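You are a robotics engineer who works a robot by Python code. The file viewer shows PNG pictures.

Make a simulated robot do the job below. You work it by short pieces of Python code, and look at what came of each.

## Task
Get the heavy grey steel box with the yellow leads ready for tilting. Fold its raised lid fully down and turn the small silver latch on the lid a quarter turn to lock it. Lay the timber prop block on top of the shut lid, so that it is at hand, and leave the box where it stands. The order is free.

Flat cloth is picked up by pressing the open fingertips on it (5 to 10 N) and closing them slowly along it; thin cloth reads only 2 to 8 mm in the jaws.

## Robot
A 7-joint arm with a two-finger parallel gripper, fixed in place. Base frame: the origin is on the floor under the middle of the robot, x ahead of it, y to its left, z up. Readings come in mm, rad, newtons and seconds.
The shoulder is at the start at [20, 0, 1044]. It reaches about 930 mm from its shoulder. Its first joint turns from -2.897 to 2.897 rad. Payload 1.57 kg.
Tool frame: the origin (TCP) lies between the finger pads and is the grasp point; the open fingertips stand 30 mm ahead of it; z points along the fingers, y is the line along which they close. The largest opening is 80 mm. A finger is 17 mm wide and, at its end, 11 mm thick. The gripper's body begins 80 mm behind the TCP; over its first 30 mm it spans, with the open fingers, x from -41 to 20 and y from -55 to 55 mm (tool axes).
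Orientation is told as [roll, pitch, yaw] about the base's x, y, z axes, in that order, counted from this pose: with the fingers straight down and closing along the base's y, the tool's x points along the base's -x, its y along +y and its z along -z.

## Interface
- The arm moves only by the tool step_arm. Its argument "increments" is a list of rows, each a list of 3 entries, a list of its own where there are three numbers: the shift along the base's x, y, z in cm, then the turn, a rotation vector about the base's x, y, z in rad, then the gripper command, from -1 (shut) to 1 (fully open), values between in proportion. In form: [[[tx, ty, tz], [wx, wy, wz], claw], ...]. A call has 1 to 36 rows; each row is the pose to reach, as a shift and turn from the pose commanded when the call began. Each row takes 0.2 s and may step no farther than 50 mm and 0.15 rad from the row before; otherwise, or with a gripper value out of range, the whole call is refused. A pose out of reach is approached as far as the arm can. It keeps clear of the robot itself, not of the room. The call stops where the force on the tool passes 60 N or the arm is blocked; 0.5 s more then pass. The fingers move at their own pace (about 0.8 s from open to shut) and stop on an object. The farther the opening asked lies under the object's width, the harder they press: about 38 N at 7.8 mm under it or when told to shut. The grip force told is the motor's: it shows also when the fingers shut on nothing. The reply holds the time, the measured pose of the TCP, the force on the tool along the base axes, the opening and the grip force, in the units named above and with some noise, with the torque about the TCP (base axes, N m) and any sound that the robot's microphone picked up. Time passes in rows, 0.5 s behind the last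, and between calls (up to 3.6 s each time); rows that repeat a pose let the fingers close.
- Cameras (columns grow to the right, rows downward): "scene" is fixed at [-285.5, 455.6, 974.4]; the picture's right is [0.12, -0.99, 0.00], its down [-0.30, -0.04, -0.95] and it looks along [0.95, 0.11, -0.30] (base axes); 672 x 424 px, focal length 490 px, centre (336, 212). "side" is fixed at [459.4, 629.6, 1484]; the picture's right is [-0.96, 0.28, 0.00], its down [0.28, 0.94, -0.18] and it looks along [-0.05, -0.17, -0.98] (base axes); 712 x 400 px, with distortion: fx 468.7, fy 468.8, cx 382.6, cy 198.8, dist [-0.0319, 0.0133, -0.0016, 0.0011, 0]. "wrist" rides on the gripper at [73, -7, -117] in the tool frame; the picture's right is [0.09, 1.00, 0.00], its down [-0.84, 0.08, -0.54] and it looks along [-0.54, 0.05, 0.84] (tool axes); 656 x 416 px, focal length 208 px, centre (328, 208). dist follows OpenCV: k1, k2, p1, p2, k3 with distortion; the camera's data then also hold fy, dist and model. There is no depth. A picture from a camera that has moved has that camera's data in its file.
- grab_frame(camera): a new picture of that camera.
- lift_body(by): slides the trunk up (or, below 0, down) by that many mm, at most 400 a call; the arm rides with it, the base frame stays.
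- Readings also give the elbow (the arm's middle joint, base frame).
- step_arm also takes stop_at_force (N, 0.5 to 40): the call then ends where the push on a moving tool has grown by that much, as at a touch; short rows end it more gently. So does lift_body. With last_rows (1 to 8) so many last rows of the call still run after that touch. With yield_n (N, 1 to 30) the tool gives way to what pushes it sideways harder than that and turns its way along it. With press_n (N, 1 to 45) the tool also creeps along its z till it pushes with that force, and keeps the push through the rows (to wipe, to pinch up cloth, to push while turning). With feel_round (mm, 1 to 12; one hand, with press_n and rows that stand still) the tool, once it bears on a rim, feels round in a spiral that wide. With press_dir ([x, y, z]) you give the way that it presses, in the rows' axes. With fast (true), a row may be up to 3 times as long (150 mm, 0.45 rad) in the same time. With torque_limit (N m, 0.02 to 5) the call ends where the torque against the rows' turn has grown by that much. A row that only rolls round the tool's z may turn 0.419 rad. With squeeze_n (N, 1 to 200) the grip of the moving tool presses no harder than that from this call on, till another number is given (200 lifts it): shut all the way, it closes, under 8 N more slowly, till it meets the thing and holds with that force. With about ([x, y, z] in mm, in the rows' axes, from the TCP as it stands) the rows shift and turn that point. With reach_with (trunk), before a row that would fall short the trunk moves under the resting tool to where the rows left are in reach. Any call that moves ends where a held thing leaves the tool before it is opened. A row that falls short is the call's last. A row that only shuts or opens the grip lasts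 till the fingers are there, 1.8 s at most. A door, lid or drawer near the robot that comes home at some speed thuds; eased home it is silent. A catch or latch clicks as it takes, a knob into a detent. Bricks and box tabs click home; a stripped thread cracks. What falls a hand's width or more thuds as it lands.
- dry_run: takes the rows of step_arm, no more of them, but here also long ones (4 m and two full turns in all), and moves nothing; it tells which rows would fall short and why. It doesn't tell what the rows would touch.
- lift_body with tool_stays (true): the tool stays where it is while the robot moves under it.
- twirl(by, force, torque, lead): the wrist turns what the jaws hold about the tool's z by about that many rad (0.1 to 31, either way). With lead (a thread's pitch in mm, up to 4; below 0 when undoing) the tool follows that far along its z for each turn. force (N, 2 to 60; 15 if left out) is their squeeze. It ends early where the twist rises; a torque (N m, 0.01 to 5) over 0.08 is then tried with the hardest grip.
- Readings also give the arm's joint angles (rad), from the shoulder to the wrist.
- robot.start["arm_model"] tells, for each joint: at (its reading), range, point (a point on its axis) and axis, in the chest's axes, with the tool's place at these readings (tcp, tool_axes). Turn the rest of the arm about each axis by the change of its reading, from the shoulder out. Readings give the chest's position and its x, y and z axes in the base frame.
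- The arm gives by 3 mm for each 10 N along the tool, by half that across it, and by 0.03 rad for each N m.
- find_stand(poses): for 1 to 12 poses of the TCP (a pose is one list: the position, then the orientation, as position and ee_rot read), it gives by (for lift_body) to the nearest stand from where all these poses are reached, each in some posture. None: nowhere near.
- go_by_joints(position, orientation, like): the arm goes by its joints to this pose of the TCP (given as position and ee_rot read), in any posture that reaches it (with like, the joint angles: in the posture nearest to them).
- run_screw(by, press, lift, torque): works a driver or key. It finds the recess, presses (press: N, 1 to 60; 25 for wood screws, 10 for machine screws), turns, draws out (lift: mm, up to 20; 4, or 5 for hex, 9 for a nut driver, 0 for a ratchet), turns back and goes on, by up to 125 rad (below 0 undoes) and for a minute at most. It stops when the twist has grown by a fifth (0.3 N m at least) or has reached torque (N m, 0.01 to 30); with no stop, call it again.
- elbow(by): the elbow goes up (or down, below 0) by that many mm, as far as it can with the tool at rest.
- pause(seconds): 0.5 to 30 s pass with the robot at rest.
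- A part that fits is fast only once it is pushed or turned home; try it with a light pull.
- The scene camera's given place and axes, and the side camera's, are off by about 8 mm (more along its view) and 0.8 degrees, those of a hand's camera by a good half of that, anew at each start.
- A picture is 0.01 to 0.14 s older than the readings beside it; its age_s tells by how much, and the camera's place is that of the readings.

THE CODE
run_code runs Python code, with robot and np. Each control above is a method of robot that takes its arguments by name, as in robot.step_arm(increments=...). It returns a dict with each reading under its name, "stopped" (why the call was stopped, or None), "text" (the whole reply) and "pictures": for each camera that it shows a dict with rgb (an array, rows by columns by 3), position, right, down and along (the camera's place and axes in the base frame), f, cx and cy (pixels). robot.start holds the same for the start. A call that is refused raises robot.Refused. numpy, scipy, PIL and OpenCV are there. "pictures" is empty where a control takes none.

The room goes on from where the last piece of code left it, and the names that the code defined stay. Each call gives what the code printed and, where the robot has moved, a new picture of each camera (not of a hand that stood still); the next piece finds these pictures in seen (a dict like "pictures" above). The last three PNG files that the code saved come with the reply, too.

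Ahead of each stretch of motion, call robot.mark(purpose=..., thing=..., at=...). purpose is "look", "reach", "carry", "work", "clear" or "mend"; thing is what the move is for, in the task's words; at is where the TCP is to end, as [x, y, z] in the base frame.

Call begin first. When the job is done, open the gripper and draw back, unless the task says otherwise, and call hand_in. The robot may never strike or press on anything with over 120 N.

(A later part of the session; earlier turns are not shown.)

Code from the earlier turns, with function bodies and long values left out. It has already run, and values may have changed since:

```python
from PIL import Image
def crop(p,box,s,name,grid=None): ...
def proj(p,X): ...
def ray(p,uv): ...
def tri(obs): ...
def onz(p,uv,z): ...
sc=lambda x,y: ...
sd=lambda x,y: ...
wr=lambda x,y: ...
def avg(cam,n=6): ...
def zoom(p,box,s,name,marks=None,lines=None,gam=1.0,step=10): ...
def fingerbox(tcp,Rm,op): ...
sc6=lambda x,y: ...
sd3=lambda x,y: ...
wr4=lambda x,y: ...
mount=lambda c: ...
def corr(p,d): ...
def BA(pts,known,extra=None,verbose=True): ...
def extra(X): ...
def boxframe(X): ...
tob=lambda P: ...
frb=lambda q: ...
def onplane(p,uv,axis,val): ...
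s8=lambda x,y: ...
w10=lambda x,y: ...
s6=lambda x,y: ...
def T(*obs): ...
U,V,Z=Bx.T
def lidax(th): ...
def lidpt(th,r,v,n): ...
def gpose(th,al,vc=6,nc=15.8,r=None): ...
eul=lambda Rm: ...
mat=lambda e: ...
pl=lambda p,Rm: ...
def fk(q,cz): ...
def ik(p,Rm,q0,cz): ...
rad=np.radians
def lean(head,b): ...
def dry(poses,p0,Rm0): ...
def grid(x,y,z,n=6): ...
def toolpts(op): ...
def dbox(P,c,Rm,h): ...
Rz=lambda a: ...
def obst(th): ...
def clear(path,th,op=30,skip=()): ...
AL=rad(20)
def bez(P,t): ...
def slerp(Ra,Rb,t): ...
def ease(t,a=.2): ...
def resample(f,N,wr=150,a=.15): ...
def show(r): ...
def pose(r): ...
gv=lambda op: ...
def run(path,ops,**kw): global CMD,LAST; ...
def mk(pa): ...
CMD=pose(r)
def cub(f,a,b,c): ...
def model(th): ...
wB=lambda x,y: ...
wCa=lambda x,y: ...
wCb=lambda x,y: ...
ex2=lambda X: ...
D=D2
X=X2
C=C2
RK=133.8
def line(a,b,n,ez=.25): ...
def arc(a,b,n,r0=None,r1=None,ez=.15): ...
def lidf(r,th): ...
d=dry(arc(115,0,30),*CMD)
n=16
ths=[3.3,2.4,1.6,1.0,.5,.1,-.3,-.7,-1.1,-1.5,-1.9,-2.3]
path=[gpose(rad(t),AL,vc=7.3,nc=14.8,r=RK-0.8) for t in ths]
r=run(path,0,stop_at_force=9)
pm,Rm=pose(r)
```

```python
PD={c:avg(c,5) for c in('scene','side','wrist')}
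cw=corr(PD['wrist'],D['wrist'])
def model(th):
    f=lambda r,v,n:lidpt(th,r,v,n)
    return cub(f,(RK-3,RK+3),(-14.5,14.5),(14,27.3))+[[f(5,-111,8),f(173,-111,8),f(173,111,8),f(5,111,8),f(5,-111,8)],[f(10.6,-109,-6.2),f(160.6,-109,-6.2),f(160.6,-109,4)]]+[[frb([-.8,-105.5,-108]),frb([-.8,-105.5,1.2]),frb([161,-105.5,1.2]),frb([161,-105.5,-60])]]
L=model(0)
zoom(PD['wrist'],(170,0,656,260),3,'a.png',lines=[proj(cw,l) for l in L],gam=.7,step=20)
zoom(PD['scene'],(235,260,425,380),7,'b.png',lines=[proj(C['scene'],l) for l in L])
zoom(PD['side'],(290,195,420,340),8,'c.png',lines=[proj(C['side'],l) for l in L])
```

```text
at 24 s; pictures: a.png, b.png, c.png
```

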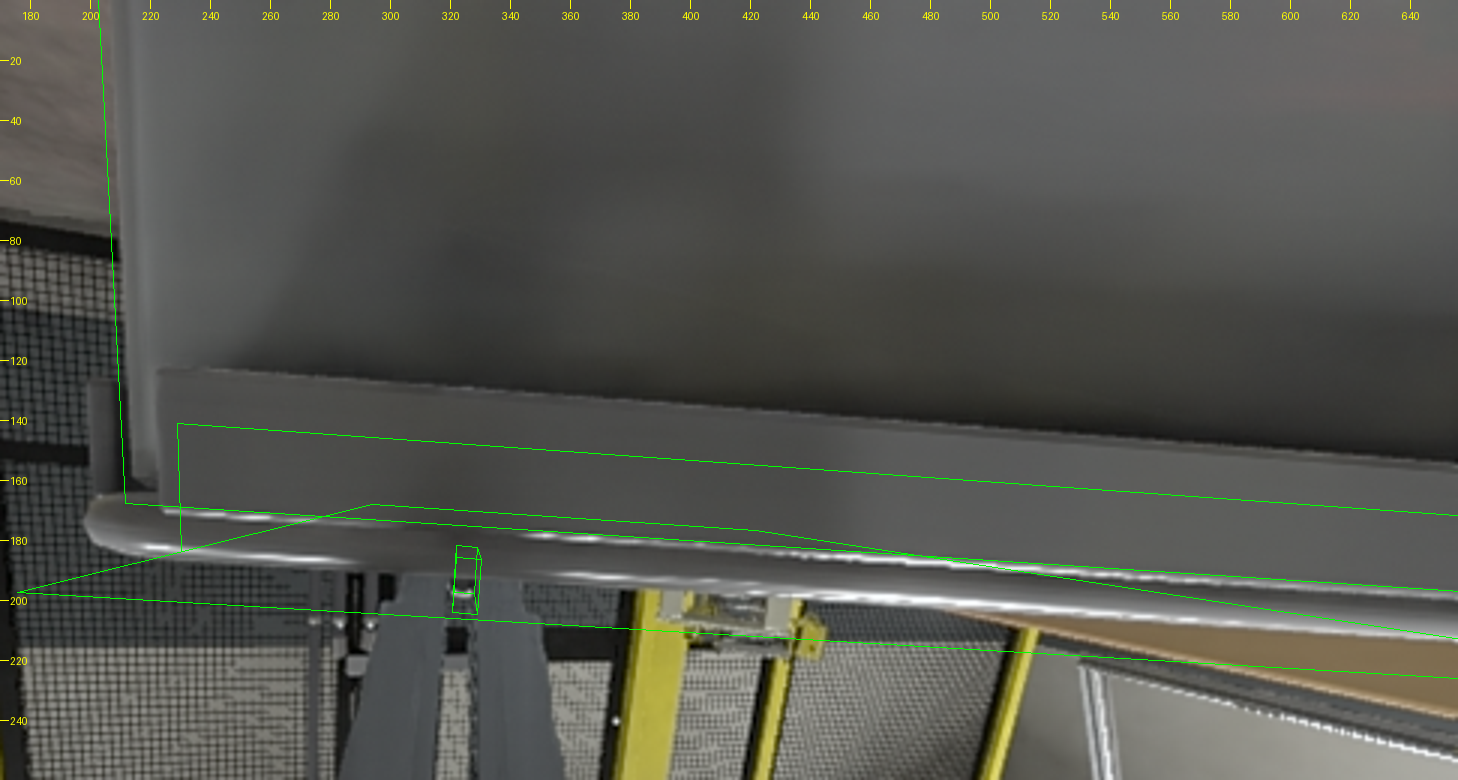

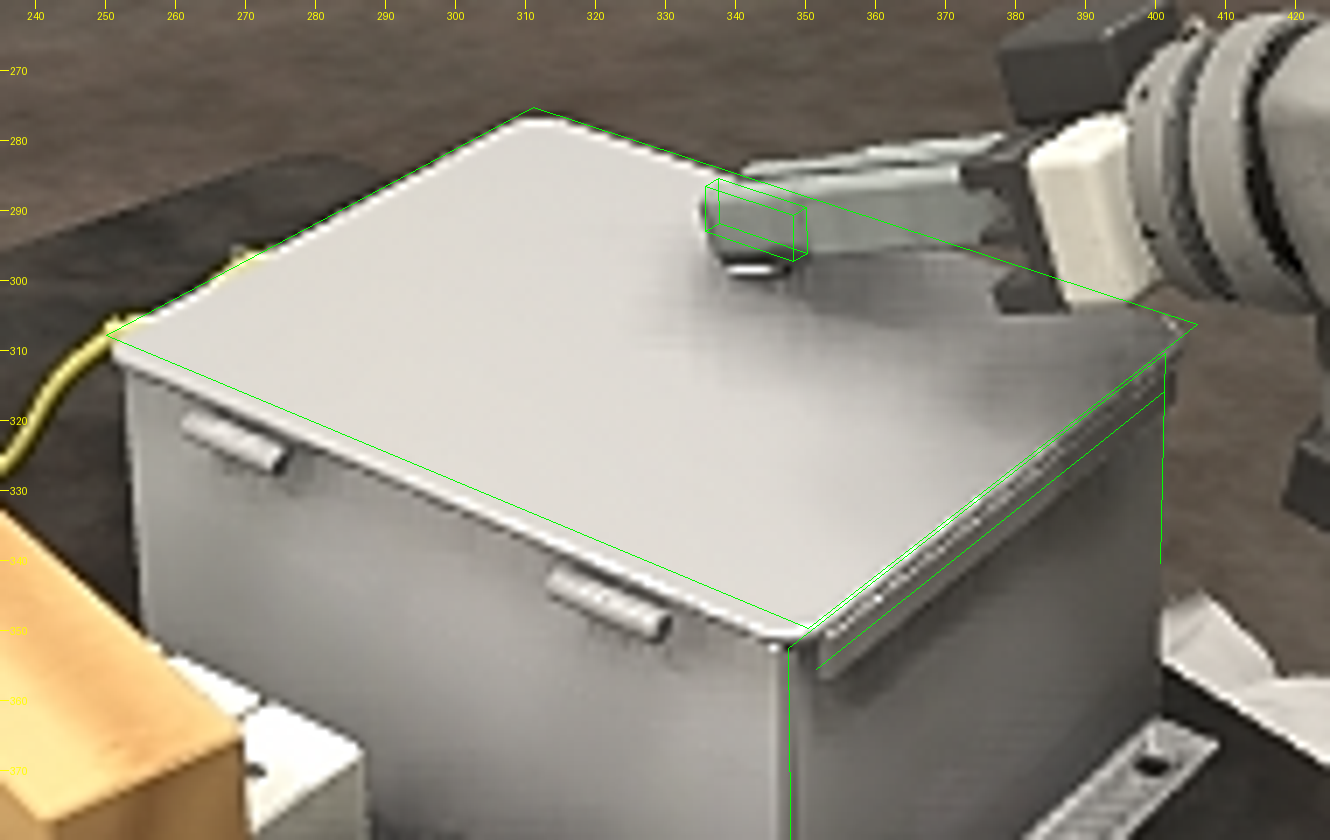

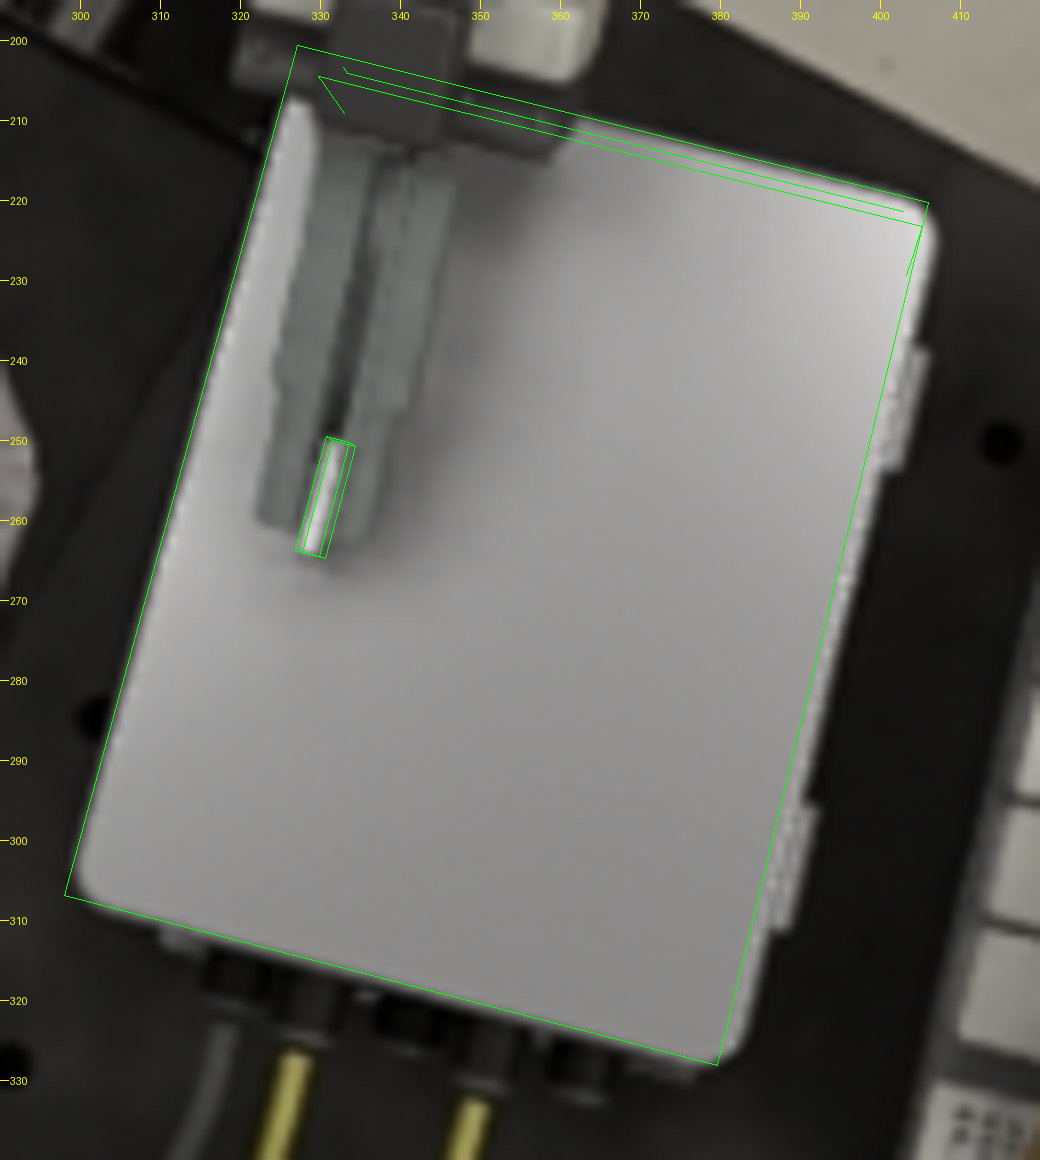

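```python
KN=frb([128.6,0.3,19.3]);aV=np.arctan2(V[1],V[0])
def kpose(turn,piv=KN):
    f=turn/90
    psi=aV-rad(45)*f;b=rad(17+2.5*f*f)
    zt=lean(psi,b)[:,2];ph=aV-rad(turn);w=np.array([np.cos(ph),np.sin(ph),0])
    yt=np.cross(w,zt);yt/=np.linalg.norm(yt)
    return piv-26*zt,np.stack([np.cross(yt,zt),yt,zt],1)
for t in(0,30,60,90,97):
    p,Rm=kpose(t);print(t,p.round(),np.linalg.norm(p-225*Rm[:,2]-[20,0,835]).round(),np.degrees(np.arcsin(Rm[2,1])).round(1),Rm[:,0].round(2),[round(tob(p+Rm@[x,y,30])[2],1) for x in(-7,7) for y in(-9,9)])
pk,Rk=kpose(0)
cv=np.array([7,0,30.]);c0=CMD[0]+CMD[1]@cv;c1=pk+Rk@cv
print(tob(c0),tob(c1))
n=11;piv=[]
for i in range(1,n+1):
    t=ease(i/n,.25);Rm=slerp(CMD[1],Rk,t);c=c0+(c1-c0)*t;c[2]=c1[2]+2.0*np.sin(np.pi*min(1,(i+1)/(n+1)));piv.append((c-Rm@cv,Rm))
d=dry(piv+[kpose(t) for t in np.linspace(0,97,14)],*CMD);print(d['text'])
assert d['text'].startswith('every row')
robot.mark(purpose='reach',thing='silver latch on the lid',at=[float(a) for a in pk])
r=run([(CMD[0]+[0.8,-.4,1.5],CMD[1])]*2+piv,18)
```

```text
0 [545. 539. 572.] 690.0 0.0 [-0.49 -0.82 -0.29] [np.float64(17.5), np.float64(17.5), np.float64(13.4), np.float64(13.4)]
30 [543. 540. 572.] 687.0 4.6 [-0.85 -0.44 -0.29] [np.float64(16.8), np.float64(18.2), np.float64(12.8), np.float64(14.2)]
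60 [542. 542. 572.] 687.0 9.3 [-0.96  0.06 -0.27] [np.float64(15.9), np.float64(18.8), np.float64(12.2), np.float64(15.1)]
90 [540. 543. 572.] 692.0 14.1 [-0.8   0.55 -0.23] [np.float64(14.9), np.float64(19.3), np.float64(11.7), np.float64(16.1)]
97 [540. 544. 572.] 694.0 15.2 [-0.73  0.65 -0.22] [np.float64(14.7), np.float64(19.4), np.float64(11.7), np.float64(16.4)]
[127.7433724    7.81303021  11.45895204] [128.6         -5.22464647  13.42817904]
every row is in reach
time: 27.1
position: [544.7, 539.5, 573.4]
ee_rot: [0.007, -0.297, 1.026]
ft_force: [-0.4, 0.1, -1.1]
moment: [0.03, 0.0, 0.04]
opening: 17.9
grasp_force: 0.0
joint angles: [-0.613, 1.41, 0.625, 0.579, -0.618, 0.967, -0.087]
elbow: [301.7, 224.2, 866.2]
joints allow a turn about the tool's z of: [3.316, -2.967]
trunk travel left (down, up): [-14.0, 466.0]
chest position: [-0.3, -0.9, 834.8]
chest axes: [[1.0, 0.0, 0.0], [0.0, 1.0, 0.0], [0.0, 0.0, 1.0]]
err [-0.1  0.6  1.1] [ 0.004  0.006 -0.001]
at 27 s; pictures: scene, wrist, side
```

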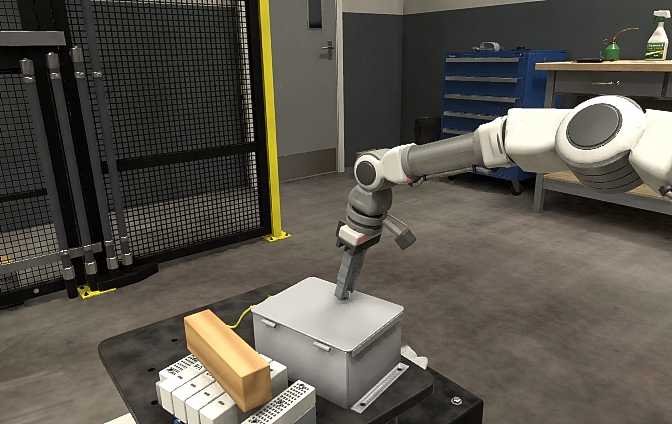

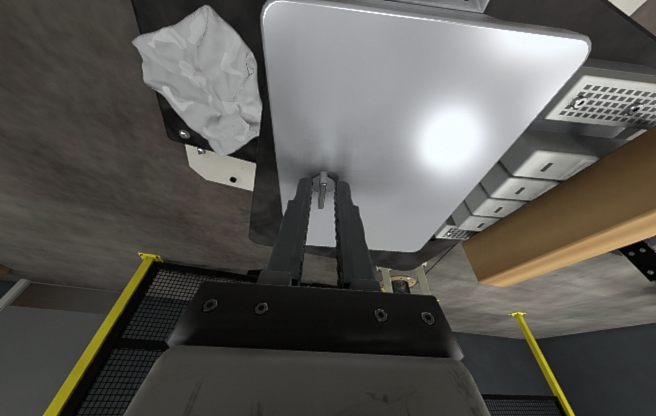

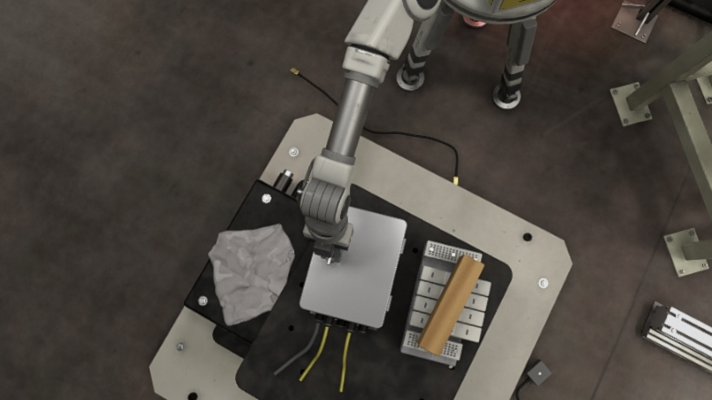

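```python
PE={c:avg(c,5) for c in('scene','side','wrist')}
cw=corr(PE['wrist'],D['wrist']);pm,Rm=pose(LAST)
def knobm(turn):
    Rr=Rz(-rad(turn));f=lambda a,b,z:frb(np.array([128.6,0.3,0])+Rr@[a,b,z])
    return cub(f,(-3,3),(-14.5,14.5),(11,24.3))+[[f(9.5*np.cos(t),9.5*np.sin(t),11) for t in np.linspace(0,6.283,24)]]
L=knobm(0)
zoom(PE['wrist'],(285,155,365,225),14,'a.png',lines=[proj(cw,l) for l in L],gam=.6,step=5)
zoom(PE['scene'],(320,270,370,310),22,'b.png',lines=[proj(C['scene'],l) for l in L],gam=.8,step=5)
```

```text
at 27 s; pictures: a.png, b.png
```

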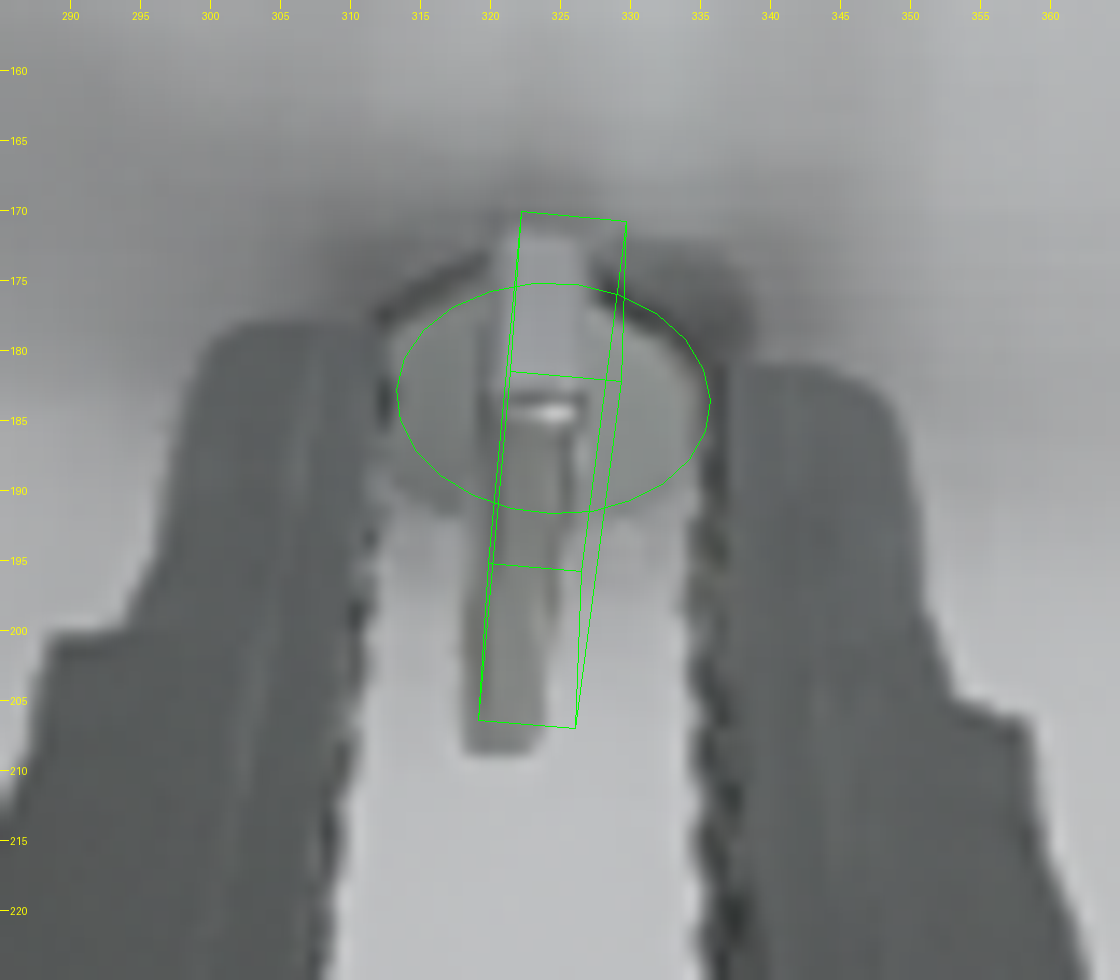

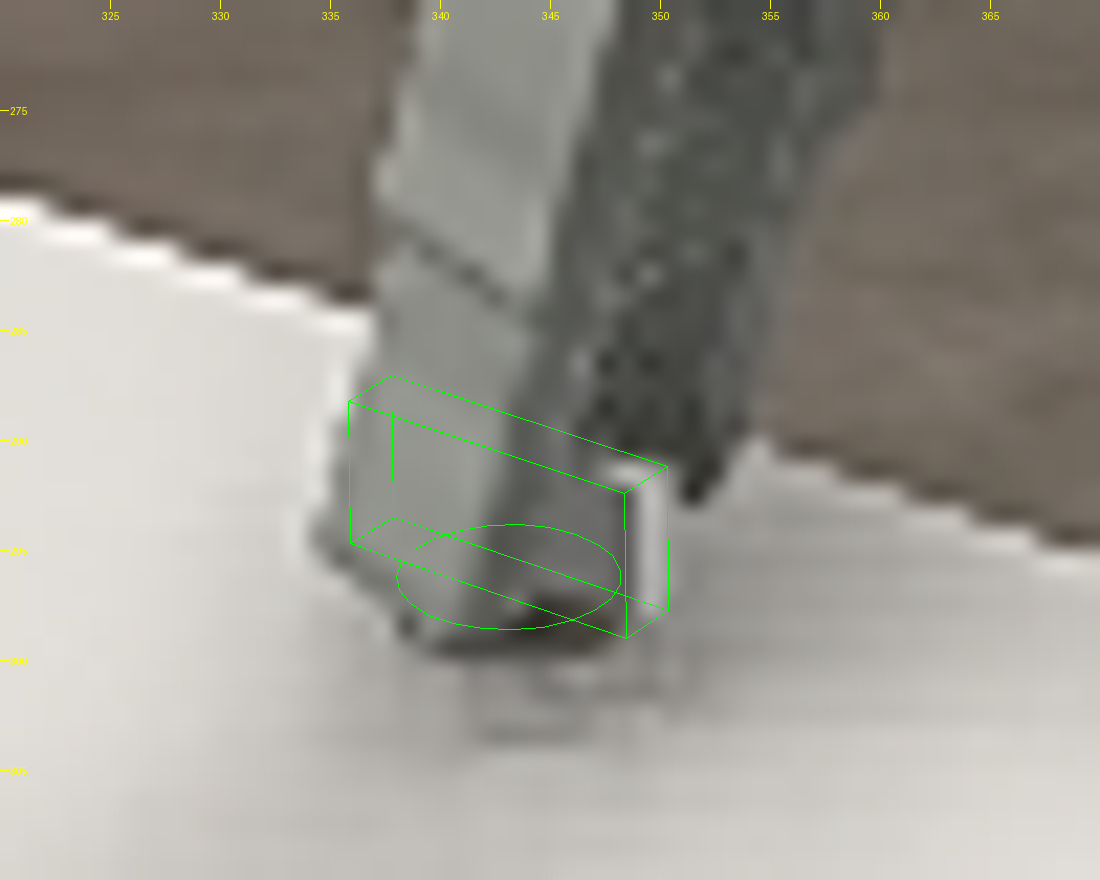

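```python
KN=frb([129.1,0.5,19.2])
robot.mark(purpose='work',thing='silver latch on the lid',at=[float(a) for a in kpose(90,KN)[0]])
r=run([kpose(0,KN)]*3,0)
if r['opening']>3 and r['grasp_force']>20:
    n=20
    r=run([kpose(90*ease(i/n,.2),KN) for i in range(1,n+1)],0,torque_limit=0.5)
```

```text
time: 28.0
position: [544.9, 538.8, 572.6]
ee_rot: [0.003, -0.295, 1.027]
ft_force: [2.3, -2.7, 0.5]
mean force: [1.44, -1.82, 0.01]
moment: [-0.03, -0.03, -0.02]
opening: 5.4
grasp_force: 37.7
joint angles: [-0.611, 1.41, 0.623, 0.578, -0.618, 0.967, -0.087]
elbow: [301.7, 224.2, 866.2]
joints allow a turn about the tool's z of: [3.316, -2.967]
trunk travel left (down, up): [-14.0, 466.0]
chest position: [-0.3, -0.9, 834.8]
chest axes: [[1.0, 0.0, -0.0001], [0.0, 1.0, 0.0001], [0.0001, -0.0001, 1.0]]
err [-0.4 -0.   0.4] [ 0.     0.003 -0.002]
time: 32.3
position: [540.5, 546.4, 572.7]
ee_rot: [0.257, -0.232, -0.596]
ft_force: [6.4, 9.7, 0.0]
moment: [-0.15, 0.03, 0.29]
opening: 7.8
grasp_force: 38.1
joint angles: [-0.796, 1.391, 0.276, 0.541, -0.548, 0.976, 1.632]
elbow: [262.5, 265.2, 866.6]
joints allow a turn about the tool's z of: [1.396, -4.712]
trunk travel left (down, up): [-14.0, 466.0]
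chest position: [-0.2, -0.7, 835.1]
chest axes: [[1.0, 0.0, -0.0002], [0.0, 1.0, -0.0004], [0.0002, 0.0004, 1.0]]
err [-0.3  3.1  0.9] [ 0.003 -0.003  0.005]
at 32 s; pictures: scene, wrist, side
```

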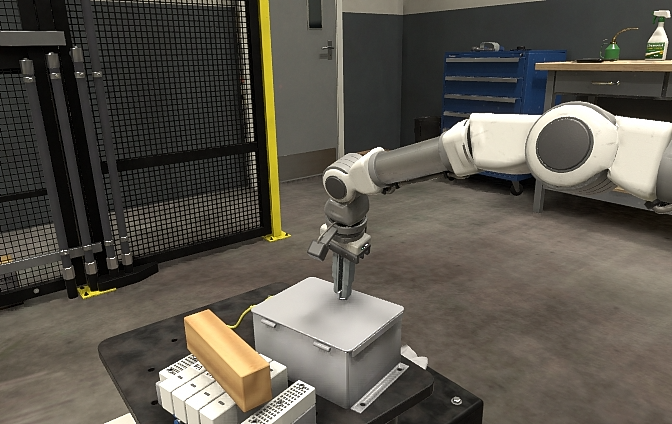

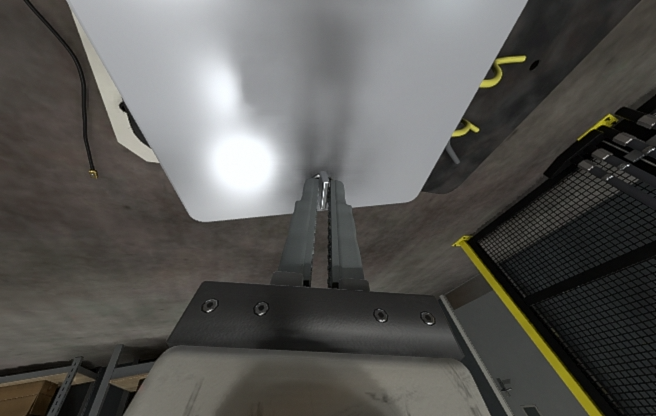

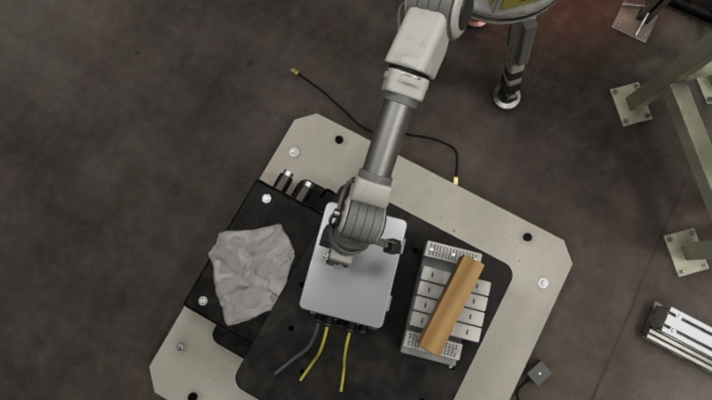

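```python
PF={c:avg(c,5) for c in('scene','side','wrist')}
cw=corr(PF['wrist'],D['wrist']);pm,Rm=pose(LAST)
L=knobm(90)
zoom(PF['wrist'],(290,158,360,222),16,'a.png',lines=[proj(cw,l) for l in L],gam=.8,step=5)
zoom(PF['wrist'],(290,158,360,222),16,'b.png',gam=.8,step=5)
zoom(PF['scene'],(320,270,370,310),22,'c.png',lines=[proj(C['scene'],l) for l in L],gam=.8,step=5)
print(tob(pm+26*Rm[:,2]))
```

```text
[127.20211972   3.17587693  20.12231436]
at 32 s; pictures: a.png, b.png, c.png
```

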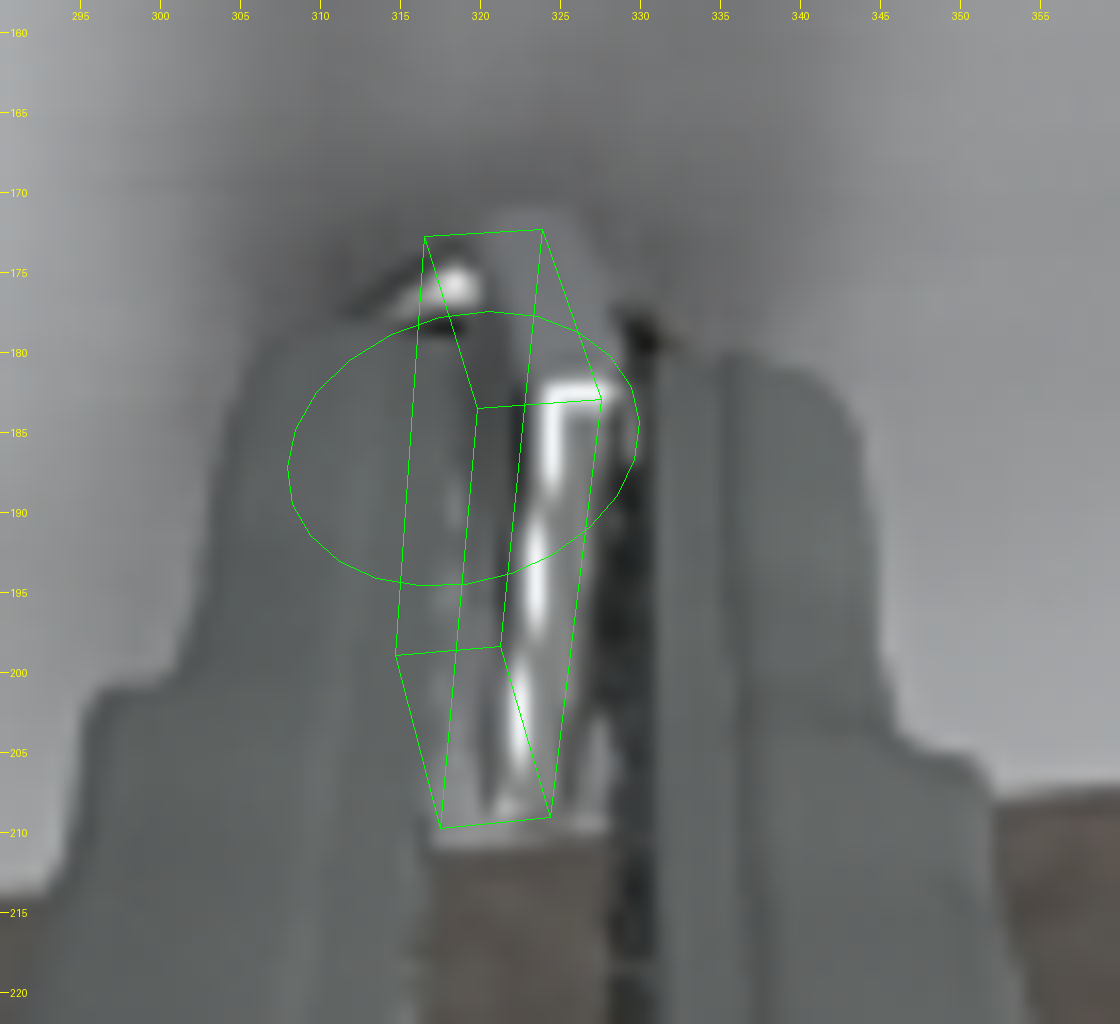

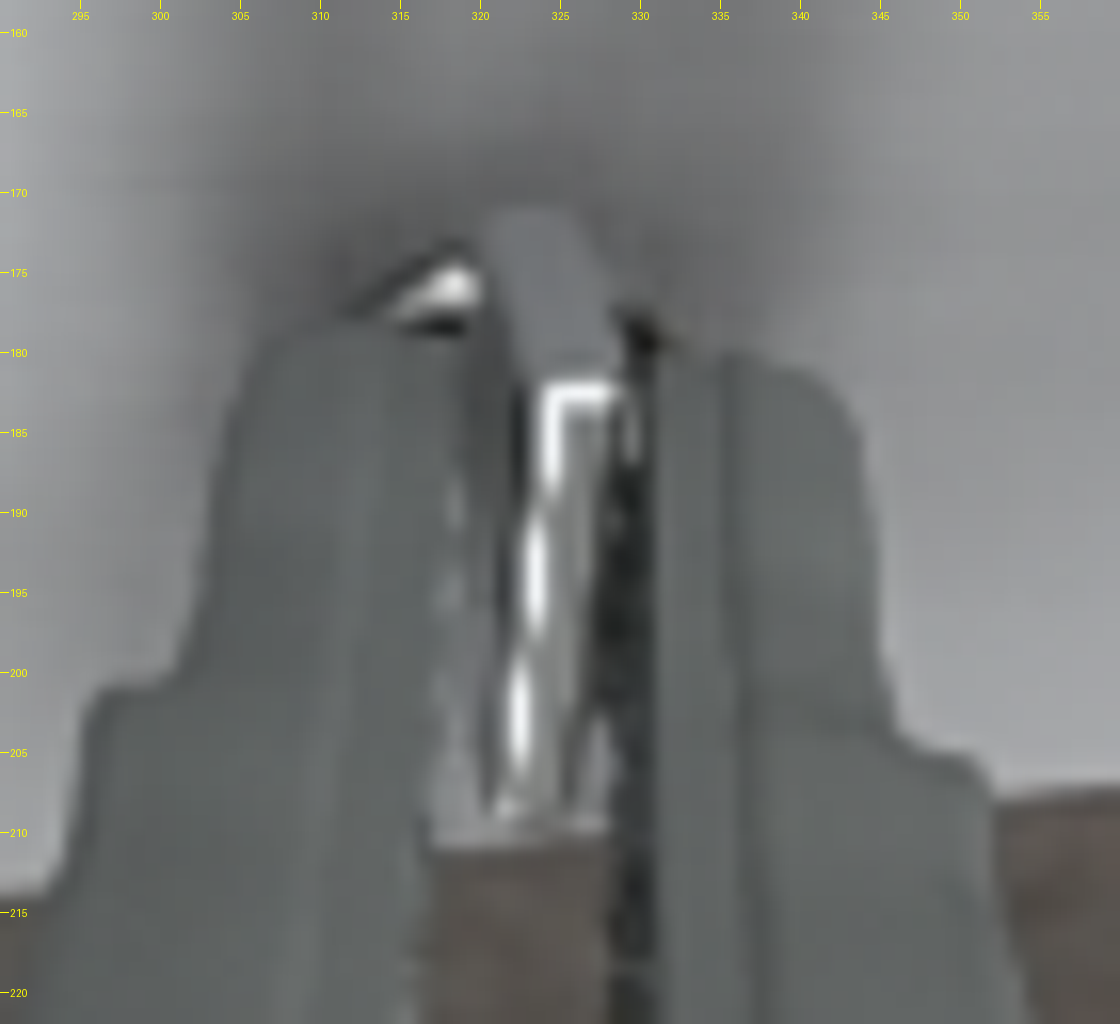

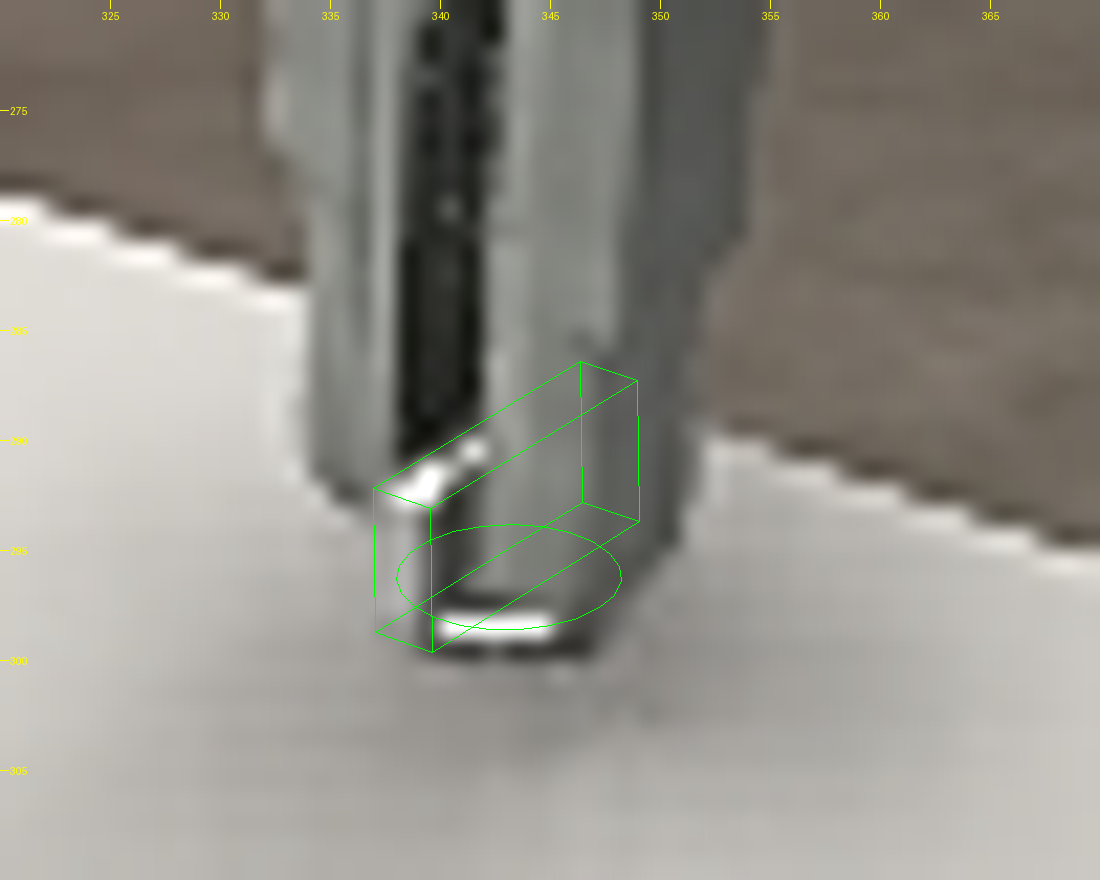

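```python
p90,R90=CMD
robot.mark(purpose='work',thing='silver latch on the lid',at=[float(a) for a in p90+2*V+[0,0,5]])
r=run([(p90+2*V*min(1,i/3)+[0,0,0.8*i],R90) for i in range(1,11)],0,stop_at_force=13);lidf(r,0)
pm,Rm=pose(r);print(tob(pm+26*Rm[:,2]))
PH=avg('scene',4)
a=np.concatenate([PF['scene']['rgb'][262:362,290:415],PH['rgb'][262:362,290:415]],1)
Image.fromarray(a.astype(np.uint8)).resize((1500,600),Image.BICUBIC).save('a.png')
```

```text
time: 34.4
position: [541.2, 546.7, 573.2]
ee_rot: [0.245, -0.229, -0.593]
ft_force: [3.8, 7.9, -8.7]
moment: [-0.22, 0.08, 0.26]
opening: 7.8
grasp_force: 38.0
joint angles: [-0.801, 1.405, 0.279, 0.504, -0.543, 1.007, 1.616]
elbow: [264.7, 264.0, 864.3]
joints allow a turn about the tool's z of: [1.396, -4.712]
trunk travel left (down, up): [-14.0, 466.0]
chest position: [0.1, -0.4, 835.0]
chest axes: [[1.0, 0.0, -0.0008], [0.0, 1.0, -0.0009], [0.0008, 0.0009, 1.0]]
err [-0.7  1.7 -6.6] [-0.005  0.006  0.006]
F r,v,n [-0.8  8.7 -8.7] M [-0.23 -0.04  0.26]
[127.55720834   3.51310005  20.5296106 ]
at 34 s; pictures: scene, wrist, side, a.png
```

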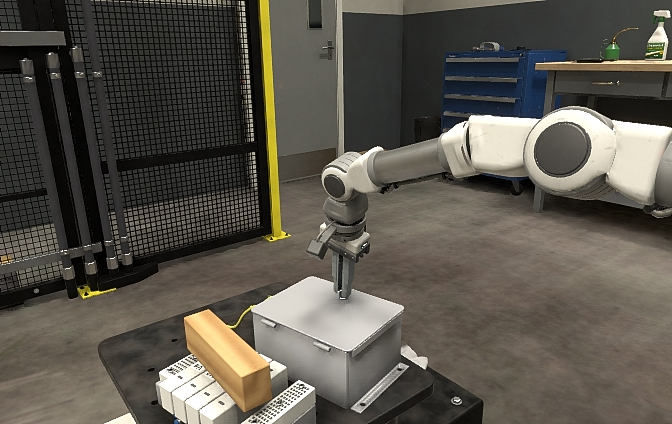

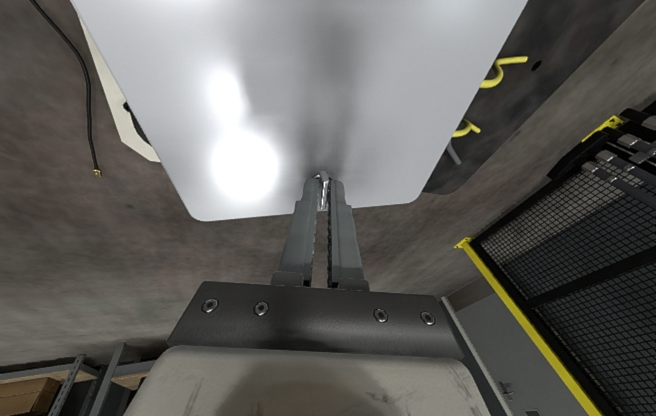

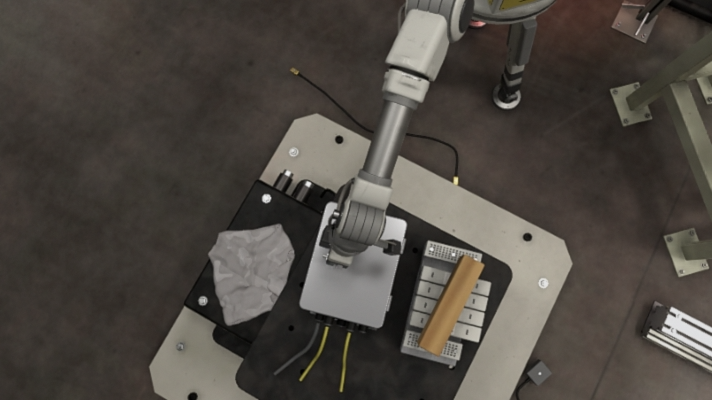

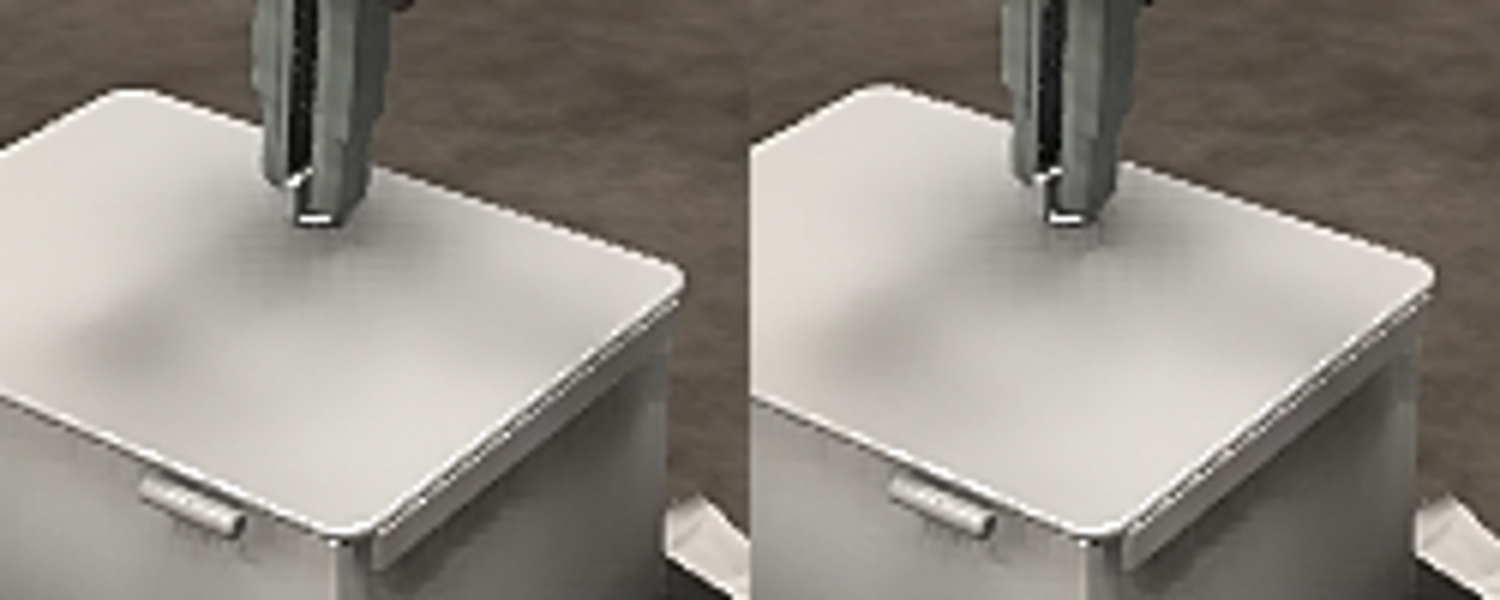

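```python
r=run([(p90+2*V+[0,0,8+1.5*i],R90) for i in range(1,5)],0,stop_at_force=8);lidf(r,0)
pm,Rm=pose(r);print(tob(pm+26*Rm[:,2]))
PI=avg('scene',4)
a=np.concatenate([PH['rgb'][262:362,290:415],PI['rgb'][262:362,290:415]],1)
Image.fromarray(a.astype(np.uint8)).resize((1500,600),Image.BICUBIC).save('a.png')
K3=X['K2']+X['K4']-X['K1']
zoom(PD['side'],(390,230,510,380),7,'b.png',lines=[proj(C['side'],[X['K1'],X['K2'],K3,X['K4'],X['K1']])])
zoom(PD['scene'],(150,290,330,424),7,'c.png',lines=[proj(C['scene'],[X['K1'],X['K2'],K3,X['K4'],X['K1'],X['K1b'],X['K2b']])])
```

```text
time: 35.6
position: [541.4, 546.3, 577.1]
ee_rot: [0.246, -0.226, -0.597]
ft_force: [1.8, 7.2, -12.3]
moment: [-0.11, 0.11, 0.26]
opening: 6.7
grasp_force: 38.1
joint angles: [-0.796, 1.391, 0.281, 0.52, -0.539, 1.007, 1.616]
elbow: [266.3, 262.6, 863.8]
joints allow a turn about the tool's z of: [1.396, -4.712]
trunk travel left (down, up): [-14.0, 466.0]
chest position: [0.1, -0.4, 835.1]
chest axes: [[1.0, 0.0, -0.0008], [0.0, 1.0, -0.001], [0.0008, 0.001, 1.0]]
err [-0.5  1.3 -8.7] [-0.002  0.008  0.002]
F r,v,n [ -2.2   7.1 -12.3] M [-0.15  0.04  0.26]
[127.88505538   3.27846733  24.41870202]
at 36 s; pictures: scene, wrist, side, a.png, b.png, c.png
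```

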